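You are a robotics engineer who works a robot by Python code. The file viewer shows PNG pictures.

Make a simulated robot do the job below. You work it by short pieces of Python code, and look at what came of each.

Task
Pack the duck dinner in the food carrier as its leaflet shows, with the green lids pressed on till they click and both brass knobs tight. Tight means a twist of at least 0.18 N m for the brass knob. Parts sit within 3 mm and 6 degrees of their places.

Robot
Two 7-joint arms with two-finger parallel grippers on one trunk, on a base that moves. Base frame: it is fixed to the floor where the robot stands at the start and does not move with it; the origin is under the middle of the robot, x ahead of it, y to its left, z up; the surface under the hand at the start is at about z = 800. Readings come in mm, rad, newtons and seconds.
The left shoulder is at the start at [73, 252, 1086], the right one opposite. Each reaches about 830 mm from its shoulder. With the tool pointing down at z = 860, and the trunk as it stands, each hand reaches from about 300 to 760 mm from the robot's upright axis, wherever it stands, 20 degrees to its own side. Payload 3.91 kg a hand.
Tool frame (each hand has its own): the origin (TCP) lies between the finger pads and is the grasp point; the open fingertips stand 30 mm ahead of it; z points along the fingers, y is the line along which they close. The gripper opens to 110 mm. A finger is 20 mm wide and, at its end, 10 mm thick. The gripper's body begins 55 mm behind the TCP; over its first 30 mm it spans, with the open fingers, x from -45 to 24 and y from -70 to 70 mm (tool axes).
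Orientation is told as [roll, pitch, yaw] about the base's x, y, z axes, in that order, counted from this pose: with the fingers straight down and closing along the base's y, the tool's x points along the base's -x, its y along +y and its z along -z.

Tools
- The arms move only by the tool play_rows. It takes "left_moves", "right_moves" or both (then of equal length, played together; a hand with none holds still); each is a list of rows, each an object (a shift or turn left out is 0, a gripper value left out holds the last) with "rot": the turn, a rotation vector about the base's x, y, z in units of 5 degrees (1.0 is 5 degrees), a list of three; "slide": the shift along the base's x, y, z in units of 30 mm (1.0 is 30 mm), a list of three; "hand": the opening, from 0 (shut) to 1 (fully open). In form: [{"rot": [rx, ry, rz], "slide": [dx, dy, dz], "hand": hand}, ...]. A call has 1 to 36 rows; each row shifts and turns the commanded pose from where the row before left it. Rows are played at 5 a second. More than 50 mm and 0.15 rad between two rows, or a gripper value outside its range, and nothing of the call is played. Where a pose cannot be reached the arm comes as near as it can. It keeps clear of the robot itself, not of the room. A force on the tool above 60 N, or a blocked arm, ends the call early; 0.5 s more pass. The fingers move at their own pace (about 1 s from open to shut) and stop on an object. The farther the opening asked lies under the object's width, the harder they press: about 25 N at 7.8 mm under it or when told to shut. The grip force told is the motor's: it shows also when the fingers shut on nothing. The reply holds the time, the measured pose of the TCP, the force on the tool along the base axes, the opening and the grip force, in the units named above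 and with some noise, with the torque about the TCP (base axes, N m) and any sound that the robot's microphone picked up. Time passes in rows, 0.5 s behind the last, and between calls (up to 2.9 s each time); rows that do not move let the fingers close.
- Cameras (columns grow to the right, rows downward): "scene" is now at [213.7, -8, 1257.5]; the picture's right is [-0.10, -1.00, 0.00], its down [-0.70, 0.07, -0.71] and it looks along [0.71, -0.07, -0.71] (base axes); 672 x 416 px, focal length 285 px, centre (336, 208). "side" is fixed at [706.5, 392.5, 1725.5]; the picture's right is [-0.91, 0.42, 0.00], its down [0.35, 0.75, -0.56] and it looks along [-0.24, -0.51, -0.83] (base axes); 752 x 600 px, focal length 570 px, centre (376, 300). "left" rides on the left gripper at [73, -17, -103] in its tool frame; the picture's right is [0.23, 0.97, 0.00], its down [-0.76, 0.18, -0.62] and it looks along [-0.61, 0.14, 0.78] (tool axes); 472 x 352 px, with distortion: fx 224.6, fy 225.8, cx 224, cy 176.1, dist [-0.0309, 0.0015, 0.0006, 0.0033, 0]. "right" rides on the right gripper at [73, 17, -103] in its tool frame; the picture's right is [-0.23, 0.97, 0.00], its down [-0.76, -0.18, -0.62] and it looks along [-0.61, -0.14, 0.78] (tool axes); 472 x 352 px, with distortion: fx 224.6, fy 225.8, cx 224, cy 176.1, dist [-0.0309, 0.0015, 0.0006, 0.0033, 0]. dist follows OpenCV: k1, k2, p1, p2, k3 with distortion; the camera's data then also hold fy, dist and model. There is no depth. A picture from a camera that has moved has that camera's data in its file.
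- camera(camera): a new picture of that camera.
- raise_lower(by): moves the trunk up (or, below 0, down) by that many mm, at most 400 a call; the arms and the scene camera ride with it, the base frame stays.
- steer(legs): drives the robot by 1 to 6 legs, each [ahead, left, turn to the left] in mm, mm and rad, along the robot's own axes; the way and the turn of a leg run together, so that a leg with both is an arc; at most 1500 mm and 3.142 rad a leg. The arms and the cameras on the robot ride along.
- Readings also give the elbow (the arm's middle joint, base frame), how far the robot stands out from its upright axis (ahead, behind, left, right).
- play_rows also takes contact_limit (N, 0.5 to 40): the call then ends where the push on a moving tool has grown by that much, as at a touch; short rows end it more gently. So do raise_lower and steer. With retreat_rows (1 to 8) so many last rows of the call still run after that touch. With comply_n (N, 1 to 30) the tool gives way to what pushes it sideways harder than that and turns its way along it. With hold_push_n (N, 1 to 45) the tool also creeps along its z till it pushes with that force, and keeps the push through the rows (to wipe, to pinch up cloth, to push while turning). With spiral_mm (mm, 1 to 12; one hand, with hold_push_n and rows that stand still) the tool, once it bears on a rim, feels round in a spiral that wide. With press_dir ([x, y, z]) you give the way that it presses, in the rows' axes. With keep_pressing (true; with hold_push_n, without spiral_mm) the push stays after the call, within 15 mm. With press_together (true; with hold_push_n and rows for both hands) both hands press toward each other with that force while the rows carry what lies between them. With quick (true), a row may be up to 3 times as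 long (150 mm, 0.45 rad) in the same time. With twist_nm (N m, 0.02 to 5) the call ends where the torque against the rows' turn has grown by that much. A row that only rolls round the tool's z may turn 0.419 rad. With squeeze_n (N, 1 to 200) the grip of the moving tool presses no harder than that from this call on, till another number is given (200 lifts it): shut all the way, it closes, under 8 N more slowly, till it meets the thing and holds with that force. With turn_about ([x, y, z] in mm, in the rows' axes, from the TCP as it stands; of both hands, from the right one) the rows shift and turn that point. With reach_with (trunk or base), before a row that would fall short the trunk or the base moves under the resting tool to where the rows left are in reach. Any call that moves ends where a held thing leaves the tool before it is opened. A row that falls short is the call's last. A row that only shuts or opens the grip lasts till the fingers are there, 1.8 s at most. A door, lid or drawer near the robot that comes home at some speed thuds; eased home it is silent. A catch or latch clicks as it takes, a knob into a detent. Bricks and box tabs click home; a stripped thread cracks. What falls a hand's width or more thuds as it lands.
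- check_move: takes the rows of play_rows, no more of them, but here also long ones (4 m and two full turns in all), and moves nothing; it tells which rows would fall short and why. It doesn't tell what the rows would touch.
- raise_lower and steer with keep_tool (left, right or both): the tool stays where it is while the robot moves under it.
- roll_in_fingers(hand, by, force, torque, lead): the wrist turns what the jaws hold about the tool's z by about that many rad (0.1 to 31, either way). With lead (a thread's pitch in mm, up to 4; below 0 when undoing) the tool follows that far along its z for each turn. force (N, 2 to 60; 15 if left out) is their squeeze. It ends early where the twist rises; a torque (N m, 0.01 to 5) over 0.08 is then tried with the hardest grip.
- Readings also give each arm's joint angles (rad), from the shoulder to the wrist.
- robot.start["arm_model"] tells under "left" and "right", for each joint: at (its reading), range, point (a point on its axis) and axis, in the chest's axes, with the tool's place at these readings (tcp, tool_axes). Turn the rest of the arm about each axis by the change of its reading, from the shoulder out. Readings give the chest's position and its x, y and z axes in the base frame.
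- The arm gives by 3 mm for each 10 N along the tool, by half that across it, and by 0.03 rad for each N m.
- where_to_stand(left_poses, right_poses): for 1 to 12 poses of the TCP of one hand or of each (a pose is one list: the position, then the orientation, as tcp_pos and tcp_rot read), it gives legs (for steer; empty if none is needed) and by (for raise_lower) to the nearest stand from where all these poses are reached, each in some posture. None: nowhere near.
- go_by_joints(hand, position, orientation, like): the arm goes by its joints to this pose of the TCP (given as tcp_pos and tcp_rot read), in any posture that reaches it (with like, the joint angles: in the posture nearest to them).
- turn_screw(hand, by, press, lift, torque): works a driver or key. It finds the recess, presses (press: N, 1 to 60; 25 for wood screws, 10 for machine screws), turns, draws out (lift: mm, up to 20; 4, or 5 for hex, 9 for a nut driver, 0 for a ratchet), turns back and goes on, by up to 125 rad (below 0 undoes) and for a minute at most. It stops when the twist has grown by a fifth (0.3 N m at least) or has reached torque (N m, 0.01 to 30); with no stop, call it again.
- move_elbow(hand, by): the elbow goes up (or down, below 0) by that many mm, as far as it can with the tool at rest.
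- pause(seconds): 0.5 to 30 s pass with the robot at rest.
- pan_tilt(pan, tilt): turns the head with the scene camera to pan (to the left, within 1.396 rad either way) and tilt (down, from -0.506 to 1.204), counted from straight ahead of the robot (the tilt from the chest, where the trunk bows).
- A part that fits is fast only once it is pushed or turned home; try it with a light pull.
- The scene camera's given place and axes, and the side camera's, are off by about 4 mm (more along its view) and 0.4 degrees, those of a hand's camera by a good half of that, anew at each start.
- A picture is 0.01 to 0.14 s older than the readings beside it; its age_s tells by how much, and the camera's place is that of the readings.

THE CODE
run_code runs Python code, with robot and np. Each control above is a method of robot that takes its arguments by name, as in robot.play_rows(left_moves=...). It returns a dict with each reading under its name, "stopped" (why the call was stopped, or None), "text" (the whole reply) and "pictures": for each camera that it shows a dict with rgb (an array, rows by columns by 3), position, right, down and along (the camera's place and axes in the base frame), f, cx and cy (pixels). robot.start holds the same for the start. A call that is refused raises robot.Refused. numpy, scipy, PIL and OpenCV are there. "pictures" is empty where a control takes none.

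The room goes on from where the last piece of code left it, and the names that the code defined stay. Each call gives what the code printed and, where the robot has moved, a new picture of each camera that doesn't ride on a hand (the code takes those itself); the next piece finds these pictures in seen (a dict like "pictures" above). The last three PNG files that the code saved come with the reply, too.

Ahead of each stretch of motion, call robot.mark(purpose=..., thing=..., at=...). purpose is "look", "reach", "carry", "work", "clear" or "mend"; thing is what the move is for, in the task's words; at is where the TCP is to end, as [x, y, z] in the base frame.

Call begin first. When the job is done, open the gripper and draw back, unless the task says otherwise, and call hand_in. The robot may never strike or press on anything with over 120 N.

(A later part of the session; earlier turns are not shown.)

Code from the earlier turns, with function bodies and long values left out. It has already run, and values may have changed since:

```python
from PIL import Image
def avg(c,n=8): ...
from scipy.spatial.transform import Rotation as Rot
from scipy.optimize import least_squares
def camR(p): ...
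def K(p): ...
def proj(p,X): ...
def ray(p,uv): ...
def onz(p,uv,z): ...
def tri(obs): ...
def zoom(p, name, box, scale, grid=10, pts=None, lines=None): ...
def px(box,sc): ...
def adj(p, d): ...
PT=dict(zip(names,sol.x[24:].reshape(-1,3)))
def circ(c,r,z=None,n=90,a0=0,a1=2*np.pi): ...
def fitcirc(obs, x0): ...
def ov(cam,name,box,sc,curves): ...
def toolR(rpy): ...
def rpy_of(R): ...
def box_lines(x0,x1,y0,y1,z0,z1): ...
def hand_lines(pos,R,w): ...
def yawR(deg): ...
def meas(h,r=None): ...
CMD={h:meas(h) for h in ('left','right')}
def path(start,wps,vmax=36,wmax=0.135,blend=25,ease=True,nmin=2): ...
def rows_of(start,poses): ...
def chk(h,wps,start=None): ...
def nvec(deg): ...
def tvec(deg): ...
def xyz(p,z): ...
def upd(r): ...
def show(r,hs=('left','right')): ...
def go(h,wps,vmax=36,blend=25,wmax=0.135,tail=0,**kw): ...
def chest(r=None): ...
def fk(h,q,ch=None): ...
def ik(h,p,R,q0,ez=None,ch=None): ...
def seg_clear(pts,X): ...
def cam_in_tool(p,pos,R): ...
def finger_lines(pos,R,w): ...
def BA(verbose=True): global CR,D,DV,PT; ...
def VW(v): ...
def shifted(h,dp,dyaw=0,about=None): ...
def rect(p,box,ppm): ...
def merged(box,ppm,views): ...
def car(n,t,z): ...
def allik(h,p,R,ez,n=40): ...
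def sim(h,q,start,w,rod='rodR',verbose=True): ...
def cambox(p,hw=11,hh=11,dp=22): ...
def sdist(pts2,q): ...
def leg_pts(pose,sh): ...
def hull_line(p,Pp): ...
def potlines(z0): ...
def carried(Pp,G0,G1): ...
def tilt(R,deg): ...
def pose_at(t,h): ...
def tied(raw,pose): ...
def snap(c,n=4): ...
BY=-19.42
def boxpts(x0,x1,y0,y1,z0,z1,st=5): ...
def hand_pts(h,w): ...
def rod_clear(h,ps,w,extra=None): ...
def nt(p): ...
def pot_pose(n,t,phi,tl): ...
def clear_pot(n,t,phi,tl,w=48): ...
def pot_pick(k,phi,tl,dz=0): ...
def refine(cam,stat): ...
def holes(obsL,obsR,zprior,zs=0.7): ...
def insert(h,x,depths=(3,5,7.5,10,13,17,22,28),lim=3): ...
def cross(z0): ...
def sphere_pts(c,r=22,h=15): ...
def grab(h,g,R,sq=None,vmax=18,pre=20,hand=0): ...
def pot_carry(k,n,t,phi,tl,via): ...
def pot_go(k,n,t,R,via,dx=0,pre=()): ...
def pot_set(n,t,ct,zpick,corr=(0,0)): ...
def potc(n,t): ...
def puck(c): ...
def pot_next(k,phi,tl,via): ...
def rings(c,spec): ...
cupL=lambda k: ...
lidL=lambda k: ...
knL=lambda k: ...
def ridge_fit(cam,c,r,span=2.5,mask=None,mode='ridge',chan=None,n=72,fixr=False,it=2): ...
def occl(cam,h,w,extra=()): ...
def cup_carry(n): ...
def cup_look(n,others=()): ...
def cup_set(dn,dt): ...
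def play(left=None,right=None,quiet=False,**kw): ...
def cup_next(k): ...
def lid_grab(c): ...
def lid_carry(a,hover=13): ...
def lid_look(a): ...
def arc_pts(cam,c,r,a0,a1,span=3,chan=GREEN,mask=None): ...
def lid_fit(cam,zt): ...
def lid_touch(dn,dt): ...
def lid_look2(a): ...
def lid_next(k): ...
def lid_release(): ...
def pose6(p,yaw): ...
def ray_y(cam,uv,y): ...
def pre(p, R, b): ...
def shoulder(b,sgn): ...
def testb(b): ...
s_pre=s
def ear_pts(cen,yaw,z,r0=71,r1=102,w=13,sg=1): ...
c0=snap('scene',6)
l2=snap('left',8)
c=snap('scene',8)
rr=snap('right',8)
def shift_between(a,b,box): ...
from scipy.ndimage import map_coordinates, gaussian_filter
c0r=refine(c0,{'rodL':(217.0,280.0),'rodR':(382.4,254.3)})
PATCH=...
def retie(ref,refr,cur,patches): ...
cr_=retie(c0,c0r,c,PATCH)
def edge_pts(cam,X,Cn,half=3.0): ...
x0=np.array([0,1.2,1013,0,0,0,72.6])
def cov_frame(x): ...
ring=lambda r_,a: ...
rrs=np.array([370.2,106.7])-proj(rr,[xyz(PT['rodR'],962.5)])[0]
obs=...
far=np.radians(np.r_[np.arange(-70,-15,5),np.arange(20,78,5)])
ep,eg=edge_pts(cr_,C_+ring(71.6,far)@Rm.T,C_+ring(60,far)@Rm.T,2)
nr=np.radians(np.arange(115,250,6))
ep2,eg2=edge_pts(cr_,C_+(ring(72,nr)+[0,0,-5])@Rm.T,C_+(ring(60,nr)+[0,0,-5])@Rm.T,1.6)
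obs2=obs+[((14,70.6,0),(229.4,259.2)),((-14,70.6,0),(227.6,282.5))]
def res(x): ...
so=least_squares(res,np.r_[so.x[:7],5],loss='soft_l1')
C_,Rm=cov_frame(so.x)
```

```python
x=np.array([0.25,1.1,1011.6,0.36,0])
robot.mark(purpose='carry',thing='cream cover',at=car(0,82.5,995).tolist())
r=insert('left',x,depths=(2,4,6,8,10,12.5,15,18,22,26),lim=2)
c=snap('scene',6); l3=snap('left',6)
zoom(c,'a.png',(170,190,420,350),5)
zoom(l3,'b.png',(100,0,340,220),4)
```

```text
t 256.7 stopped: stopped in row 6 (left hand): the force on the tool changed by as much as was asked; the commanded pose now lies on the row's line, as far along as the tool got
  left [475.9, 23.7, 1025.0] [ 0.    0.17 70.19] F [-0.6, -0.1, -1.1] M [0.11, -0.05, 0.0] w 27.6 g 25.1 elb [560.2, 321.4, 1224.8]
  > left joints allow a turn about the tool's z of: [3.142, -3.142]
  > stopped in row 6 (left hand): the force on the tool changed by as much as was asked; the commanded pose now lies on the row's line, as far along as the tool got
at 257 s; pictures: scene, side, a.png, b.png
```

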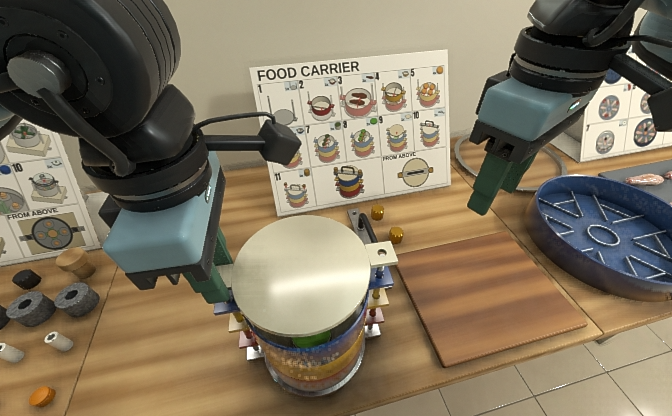

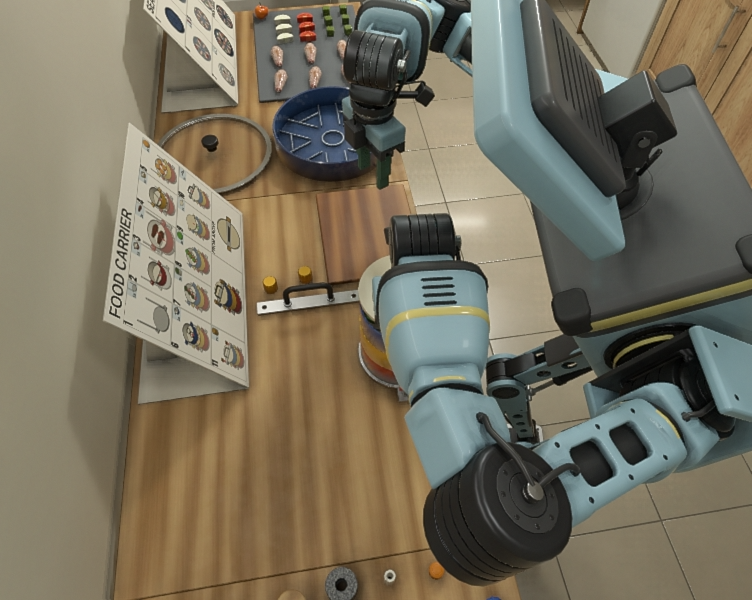

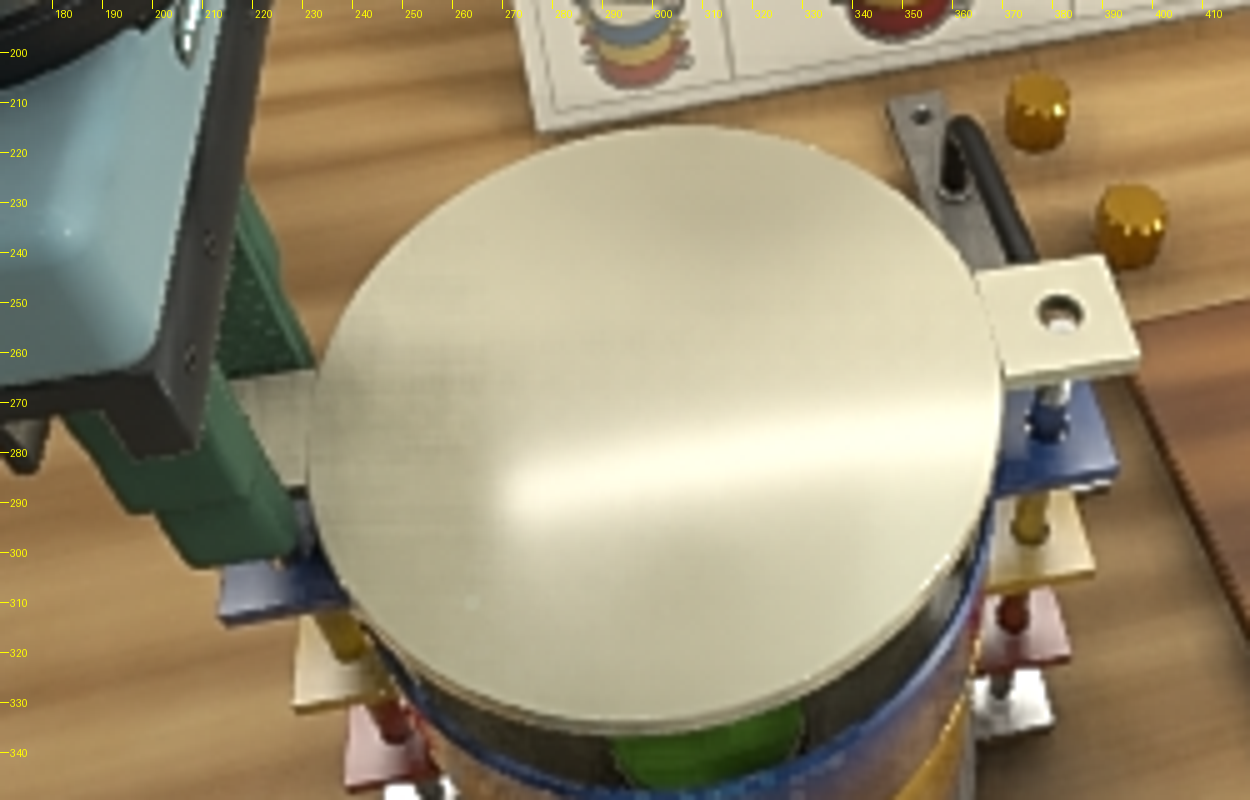

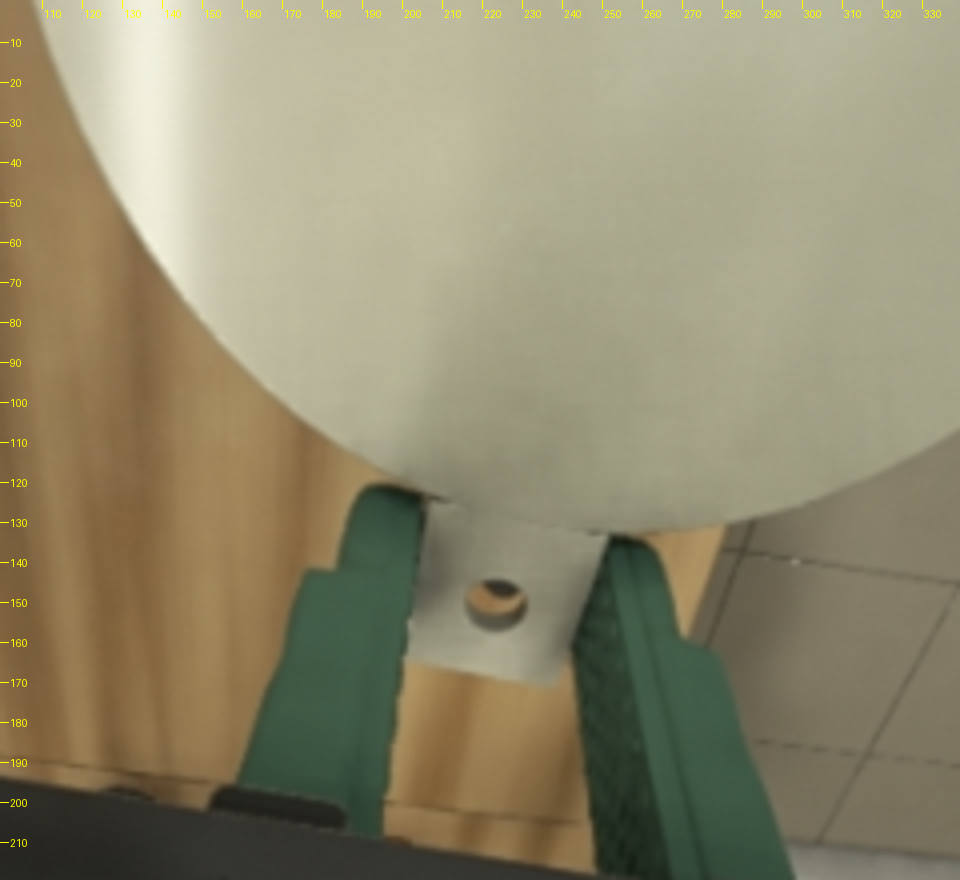

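```python
c=snap('scene',10); l3=snap('left',10); rr2=snap('right',8)
cr2=retie(c0,c0r,c,PATCH[:-1])
zR=1002.3; zL=1003.6
def rodtop(k,r_=3.2): return circ(PT[k],r_)
a=zoom(cr2,None,(368,240,396,268),24,grid=5,lines=[proj(cr2,rodtop('rodR')),proj(cr2,circ(xyz(PT['rodR'],zR),4.75))])
a2=zoom(cr2,None,(368,240,396,268),24,grid=5)
Image.fromarray(np.hstack([np.array(a),np.array(a2)])).save('a.png')
hLw=onz(l3,[(223.4,150.8)],zL)[0]; print(nt(hLw))
a=zoom(l3,None,(209,134,239,164),22,grid=5,lines=[proj(l3,circ(xyz(hLw,997.4),3.2)),proj(l3,circ(xyz(hLw,996.6),4)),proj(l3,circ(hLw,4.75)),proj(l3,circ(hLw-[0,0,5],4.75))])
a2=zoom(l3,None,(209,134,239,164),22,grid=5)
Image.fromarray(np.hstack([np.array(a),np.array(a2)])).save('b.png')
zoom(rr2,'c.png',(345,85,435,160),11,grid=5,pts=proj(rr2,[xyz(PT['rodR'],zR),xyz(PT['rodR'],962.5)]))
```

```text
retie [ 0.56  1.84 -0.27] [ 0.11 -0.01  0.03] [-0.53  1.69  0.24  0.04 -0.08 -0.16 -0.03  0.1   0.06 -0.09  0.13 -0.1   0.03  0.04 -0.09 -0.03]
[  -0.3   87.  1003.6]
at 257 s; pictures: a.png, b.png, c.png
```

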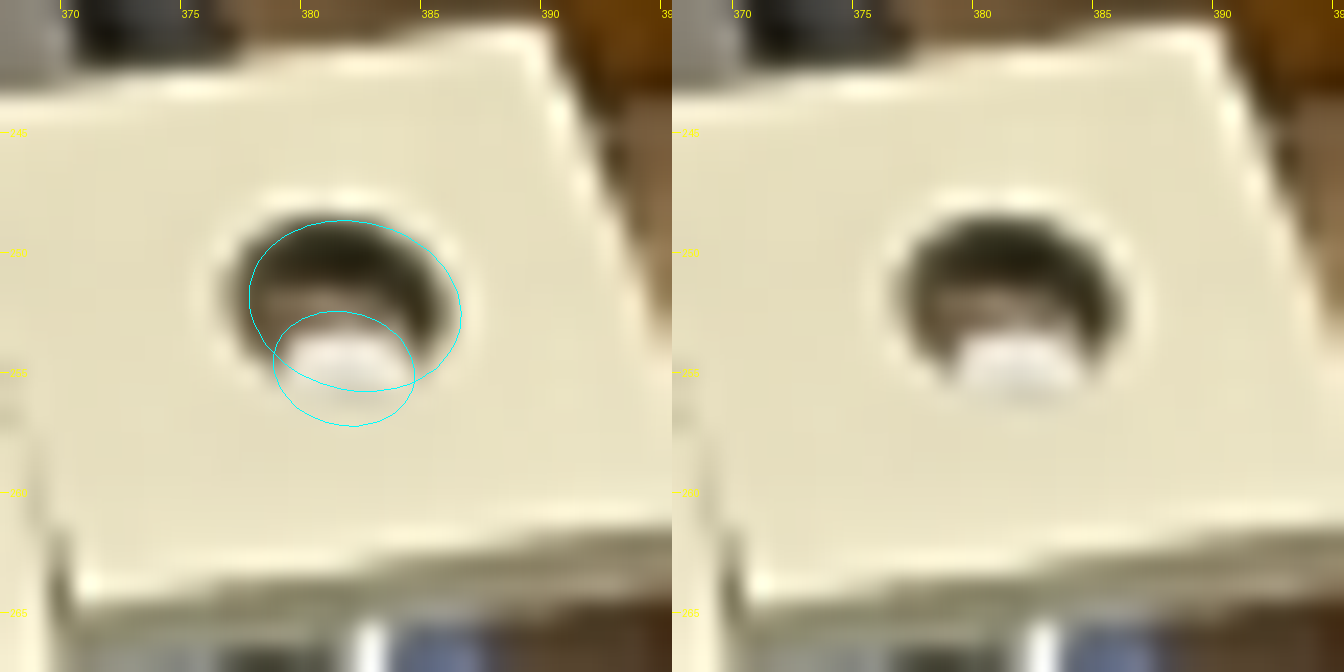

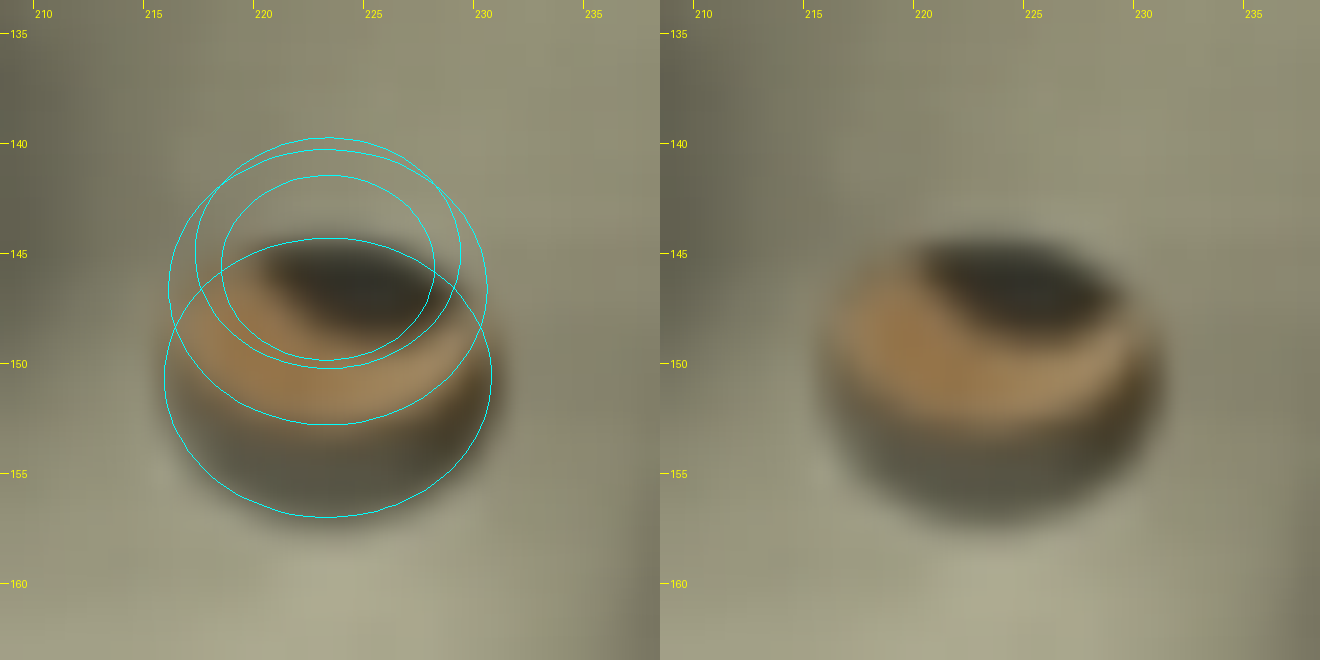

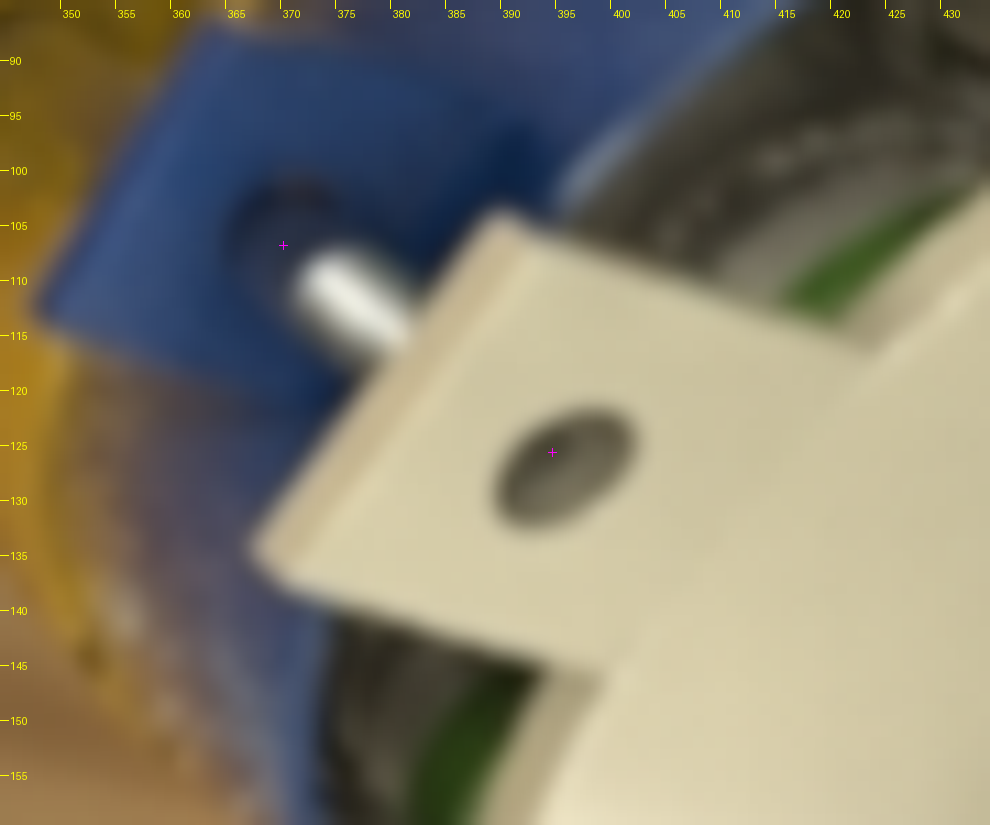

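```python
print(CMD['left'][0],meas('left')[0])
p,R=shifted('left',-0.9*nvec(BY)-1.0*tvec(BY),0.08,about=car(0,0,1003))
r=play(left=[(p-[0,0,d_],R,None) for d_ in (0,0.5,1.5,3,5,7.5,10,13,16)],contact_limit=2.5)
c=snap('scene',6); l3=snap('left',6)
zoom(c,'a.png',(170,190,420,350),5)
zoom(l3,'b.png',(160,100,290,200),6)
```

```text
[ 475.59   21.9  1025.  ] [ 475.9   23.7 1025. ]
t 258.8 stopped: stopped in row 8 (left hand): the force on the tool changed by as much as was asked; the commanded pose now lies on the row's line, as far along as the tool got
  left [475.3, 22.2, 1017.5] [ 0.    0.17 70.19] F [0.3, 0.3, -1.6] M [0.11, -0.03, 0.03] w 27.6 g 25.4 elb [560.7, 319.3, 1221.5]
  > left joints allow a turn about the tool's z of: [3.142, -3.142]
  > stopped in row 8 (left hand): the force on the tool changed by as much as was asked; the commanded pose now lies on the row's line, as far along as the tool got
at 259 s; pictures: scene, side, a.png, b.png
```

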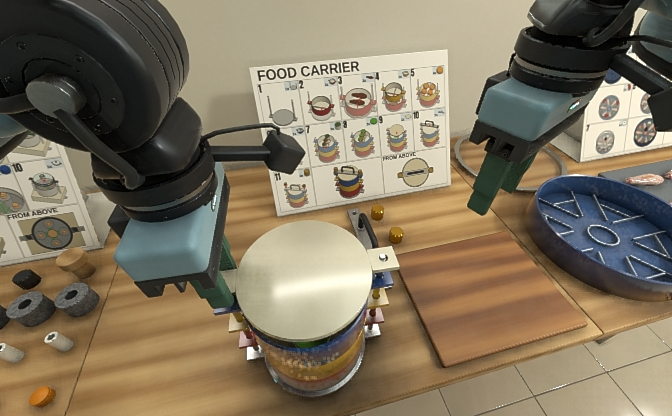

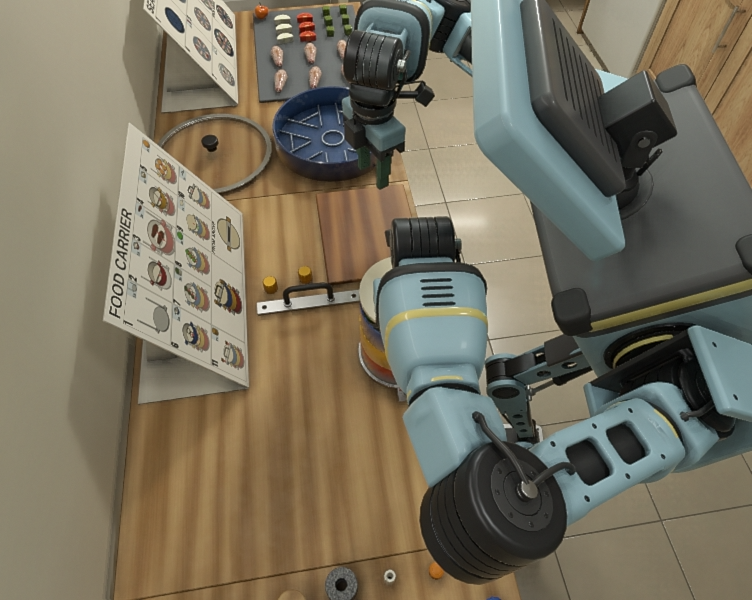

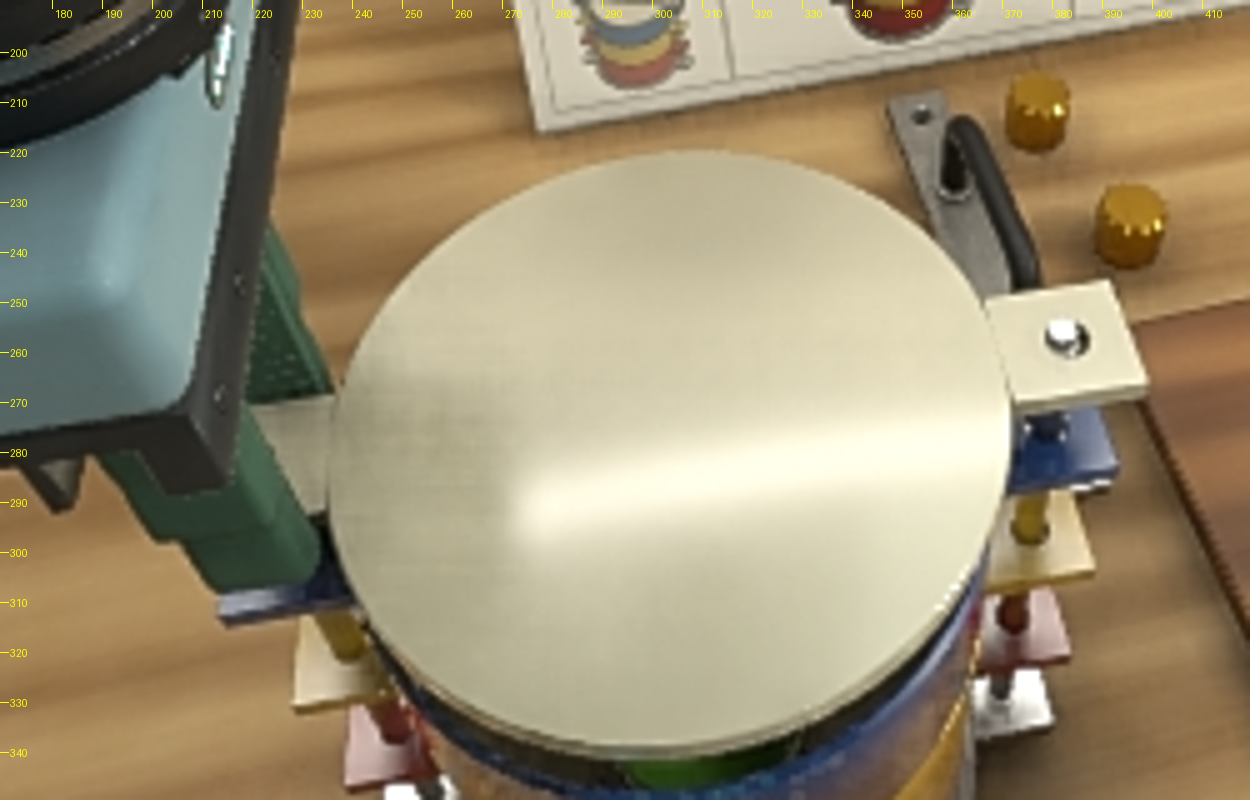

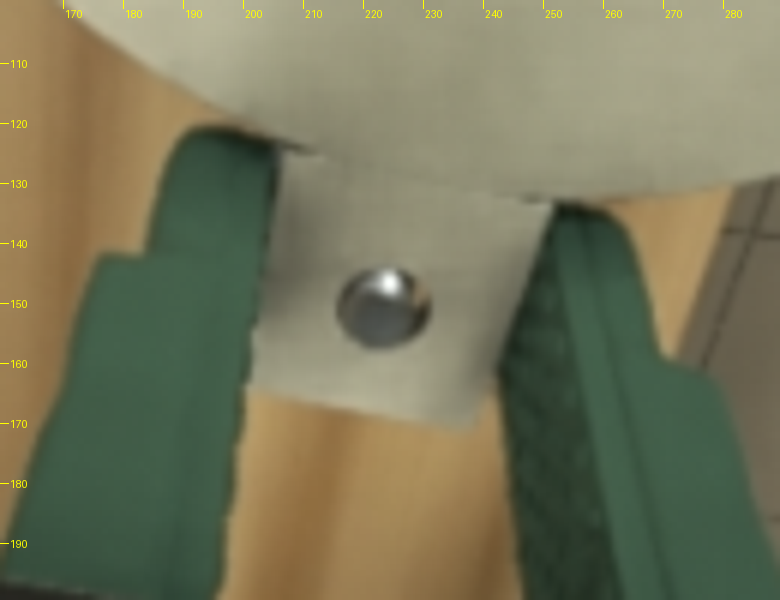

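```python
p,R=shifted('left',0.3*nvec(BY)+0.55*tvec(BY))
r=play(left=[(p-[0,0,d_],R,None) for d_ in (1,4,8,12,15,17,19,20.5,22,23.5,25,26.5,28)],contact_limit=4)
c=snap('scene',6); l3=snap('left',6); rr2=snap('right',6)
zoom(c,'a.png',(170,190,420,360),5)
zoom(l3,'b.png',(160,100,290,200),6)
zoom(rr2,'c.png',(300,30,472,200),5)
```

```text
t 261.6 stopped: stopped in row 12 (left hand): the force on the tool changed by as much as was asked; the commanded pose now lies on the row's line, as far along as the tool got
  left [475.5, 22.5, 994.8] [ 0.    0.17 70.19] F [0.3, 0.1, -0.2] M [0.09, -0.04, 0.0] w 27.6 g 24.9 elb [568.9, 315.1, 1209.6]
  > left joints allow a turn about the tool's z of: [3.142, -3.142]
  > stopped in row 12 (left hand): the force on the tool changed by as much as was asked; the commanded pose now lies on the row's line, as far along as the tool got
at 262 s; pictures: scene, side, a.png, b.png, c.png
```

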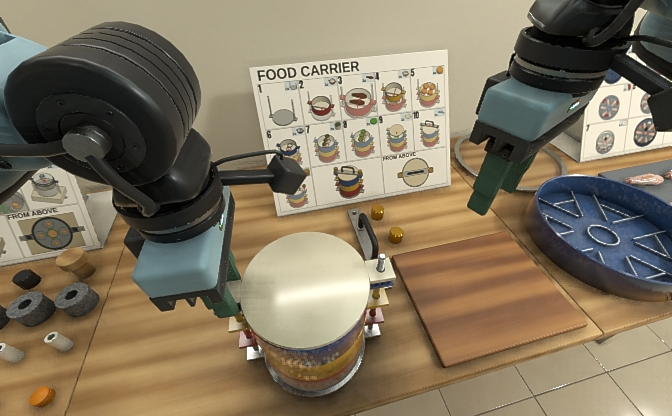

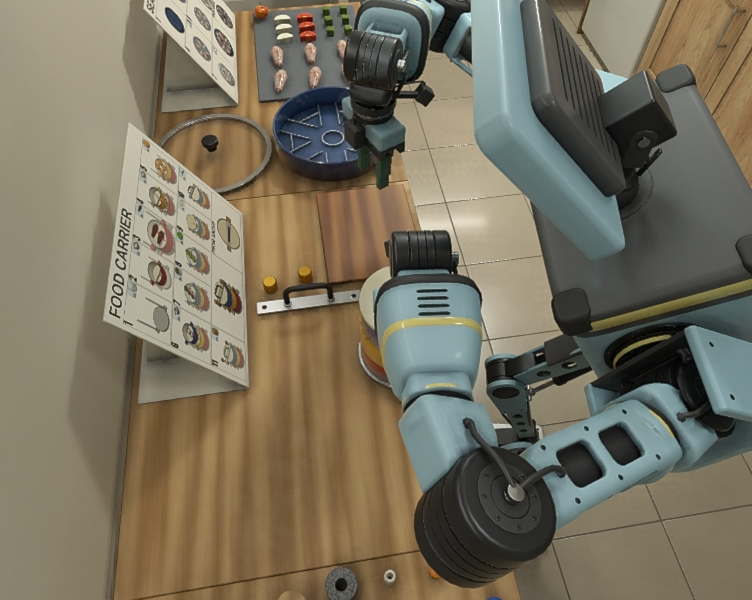

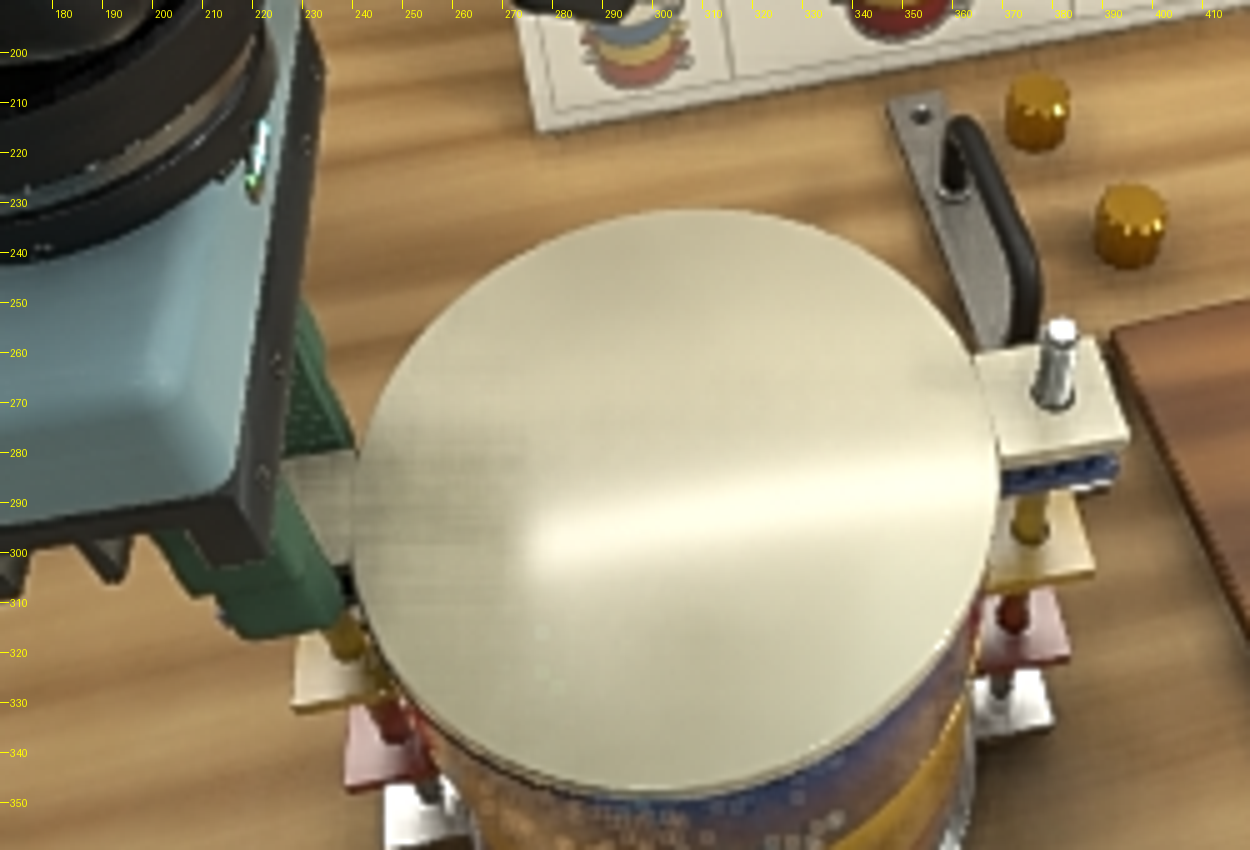

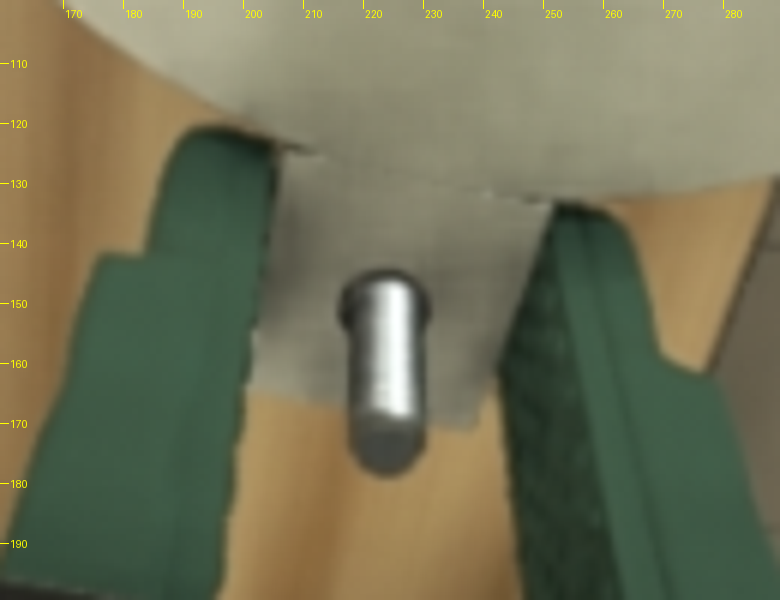

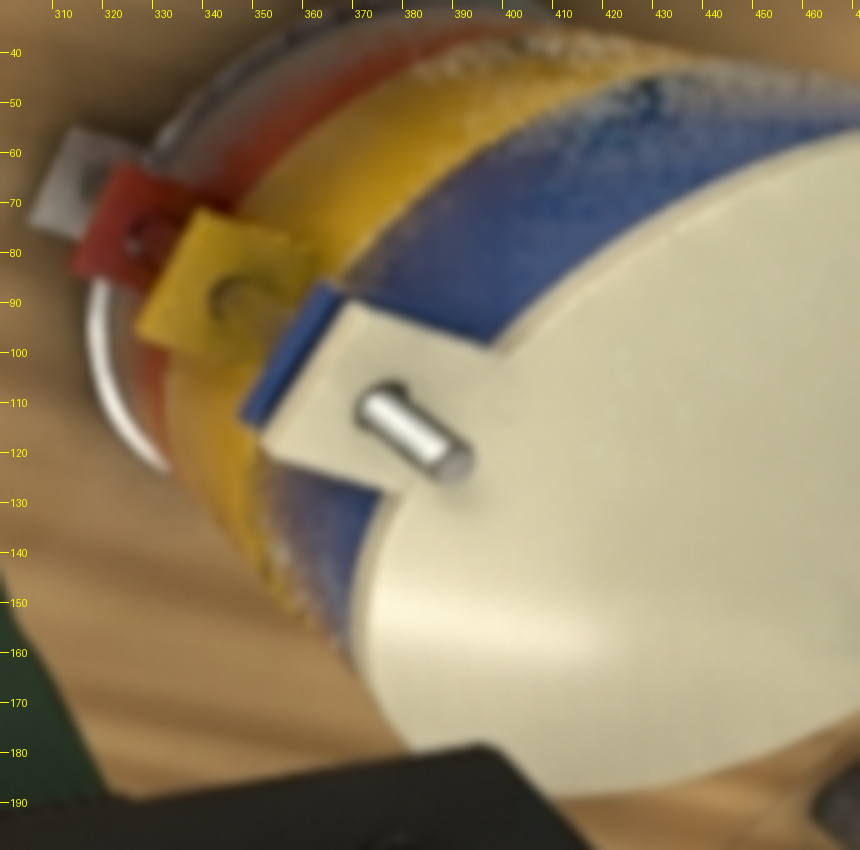

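```python
hN,hF=PT['hanN'],PT['hanF']; hc0=(hN+hF)/2; hu=(hF-hN)/np.linalg.norm(hF-hN); HY=np.degrees(np.arctan2(hu[1],hu[0])); print(hc0,HY,np.linalg.norm(hF-hN))
def grip_line(zt,half=38): return np.array([hc0-half*hu,xyz(hc0-half*hu,zt-8),xyz(hc0-(half-8)*hu,zt),xyz(hc0+(half-8)*hu,zt),xyz(hc0+half*hu,zt-8),hc0+half*hu])
def bar_pts(w=11,L=101): v=np.array([-hu[1],hu[0],0]); return np.array([hc0+a*L*hu+b_*w*v for a,b_ in ((1,1),(1,-1),(-1,-1),(-1,1),(1,1))])
ov(s_pre,'a.png',(250,255,370,325),10,[grip_line(842),bar_pts()])
ov(c0r,'b.png',(340,195,410,275),12,[grip_line(842),bar_pts()])
ov(rr2,'c.png',(205,90,295,200),9,[grip_line(842),bar_pts()])
```

```text
[ 560.77 -227.6   807.42] -15.486214292311448 174.03329672198183
at 262 s; pictures: a.png, b.png, c.png
```

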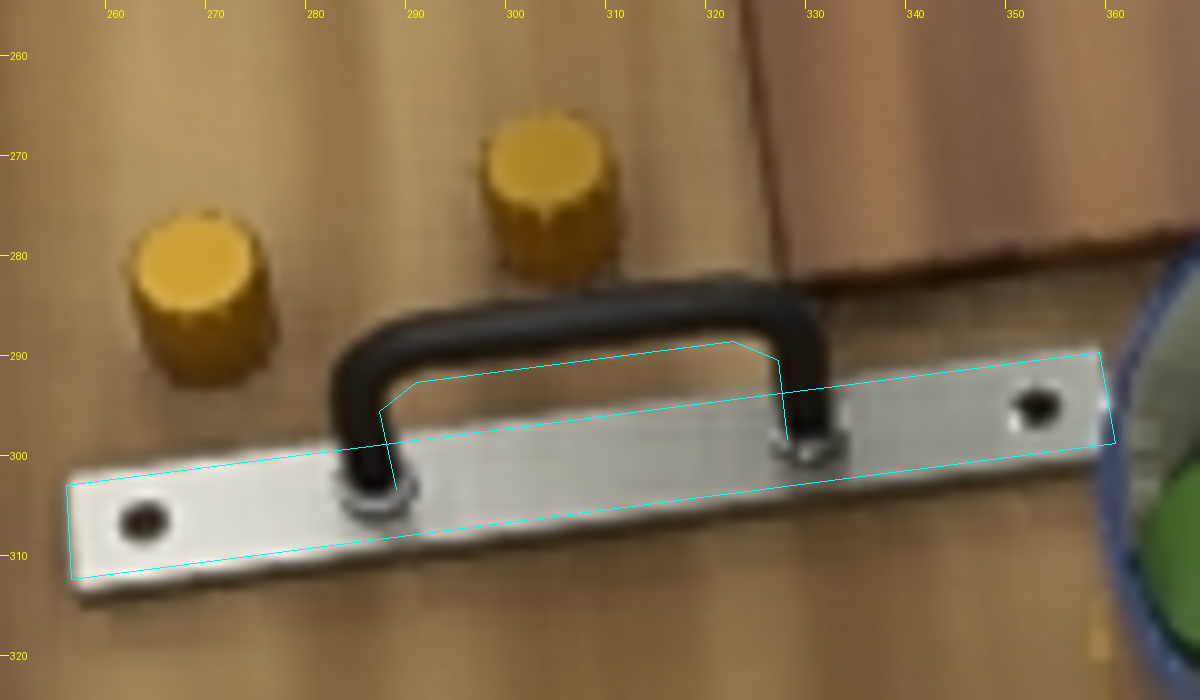

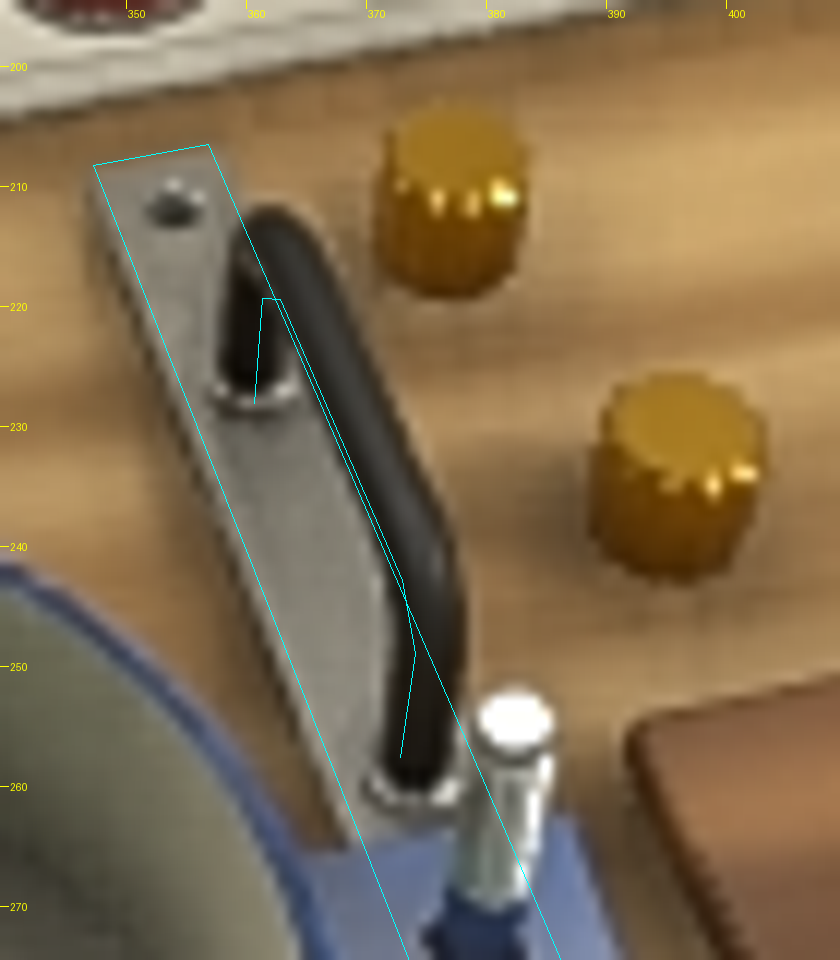

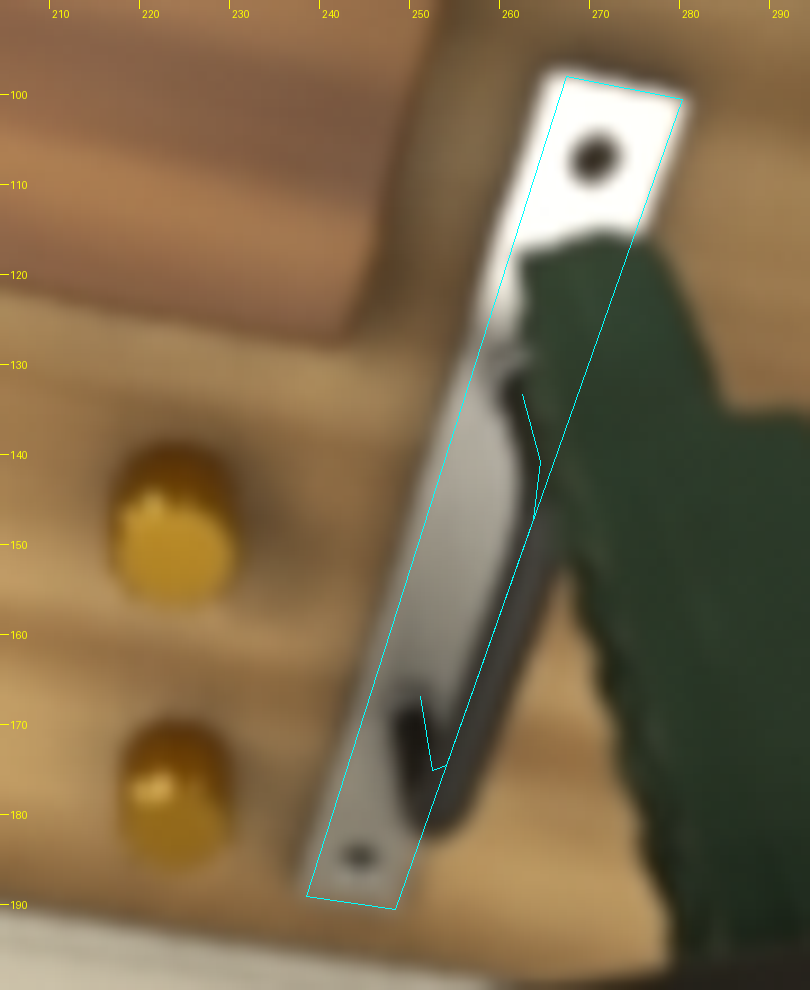

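```python
p,R=CMD['left']
robot.mark(purpose='clear',thing='cream cover',at=[470.,250.,1045.])
p1=p-[0,0,0.8]
r=play(left=[(p1,R,None),(p1,R,42),(p1,R,42),(p1+[0,0,6],R,None),(p1+[0,0,20],R,None)],quiet=True)
Rh=yawR(HY)
WL=[(xyz(p,1045),R,None),(np.array([470.,250.,1045.]),yawR(60),None)]
WR=[(np.array([520.,-245.,1010.]),yawR(-8),34),(xyz(hc0,915),Rh,None)]
pl=path(CMD['left'],WL,vmax=32,blend=20); pr=path(CMD['right'],WR,vmax=28,blend=50)
print(rod_clear('right',[(CMD['right'][0],CMD['right'][1],None)]+pr+[(xyz(hc0,870),Rh,None)],47), chk('right',WR+[(xyz(hc0,870),Rh)]), chk('left',WL))
robot.mark(purpose='reach',thing='handle bar',at=xyz(hc0,870).tolist())
r=play(left=pl,right=pr)
c=snap('scene',8); s=snap('side',8); rr=snap('right',8)
covc=[circ(car(0,0,973),72),ear_pts(car(0,0,0),BY,973,w=14),ear_pts(car(0,0,0),BY,973,w=14,sg=-1)]
ov(c,'a.png',(190,200,410,400),5,covc); ov(s,'b.png',(345,235,465,410),6,covc)
ov(rr,'c.png',(120,0,360,220),4.5,[grip_line(856,42),bar_pts(12.5),circ(hN,5),circ(hF,5)])
```

```text
(np.float64(57.9), 'rodR', array([ 561., -228.,  915.]), array([ 100.,   36., -128.])) every row is in reach every row is in reach
t 265.8 stopped: None
  left [470.1, 250.5, 1046.4] [-0.29 -0.06 59.87] F [-0.1, -0.1, 0.5] M [0.01, 0.02, 0.03] w 41.9 g 0.0 elb [466.4, 544.4, 1137.6]
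  right [561.6, -226.7, 915.7] [ -0.4    0.11 -15.64] F [0.1, 0.8, 0.1] M [-0.01, 0.03, 0.01] w 34.2 g 0.0 elb [306.0, -396.0, 1104.1]
  > left joints allow a turn about the tool's z of: [2.618, -3.491]
  > right joints allow a turn about the tool's z of: [5.236, -0.698]
at 266 s; pictures: scene, side, a.png, b.png, c.png
```

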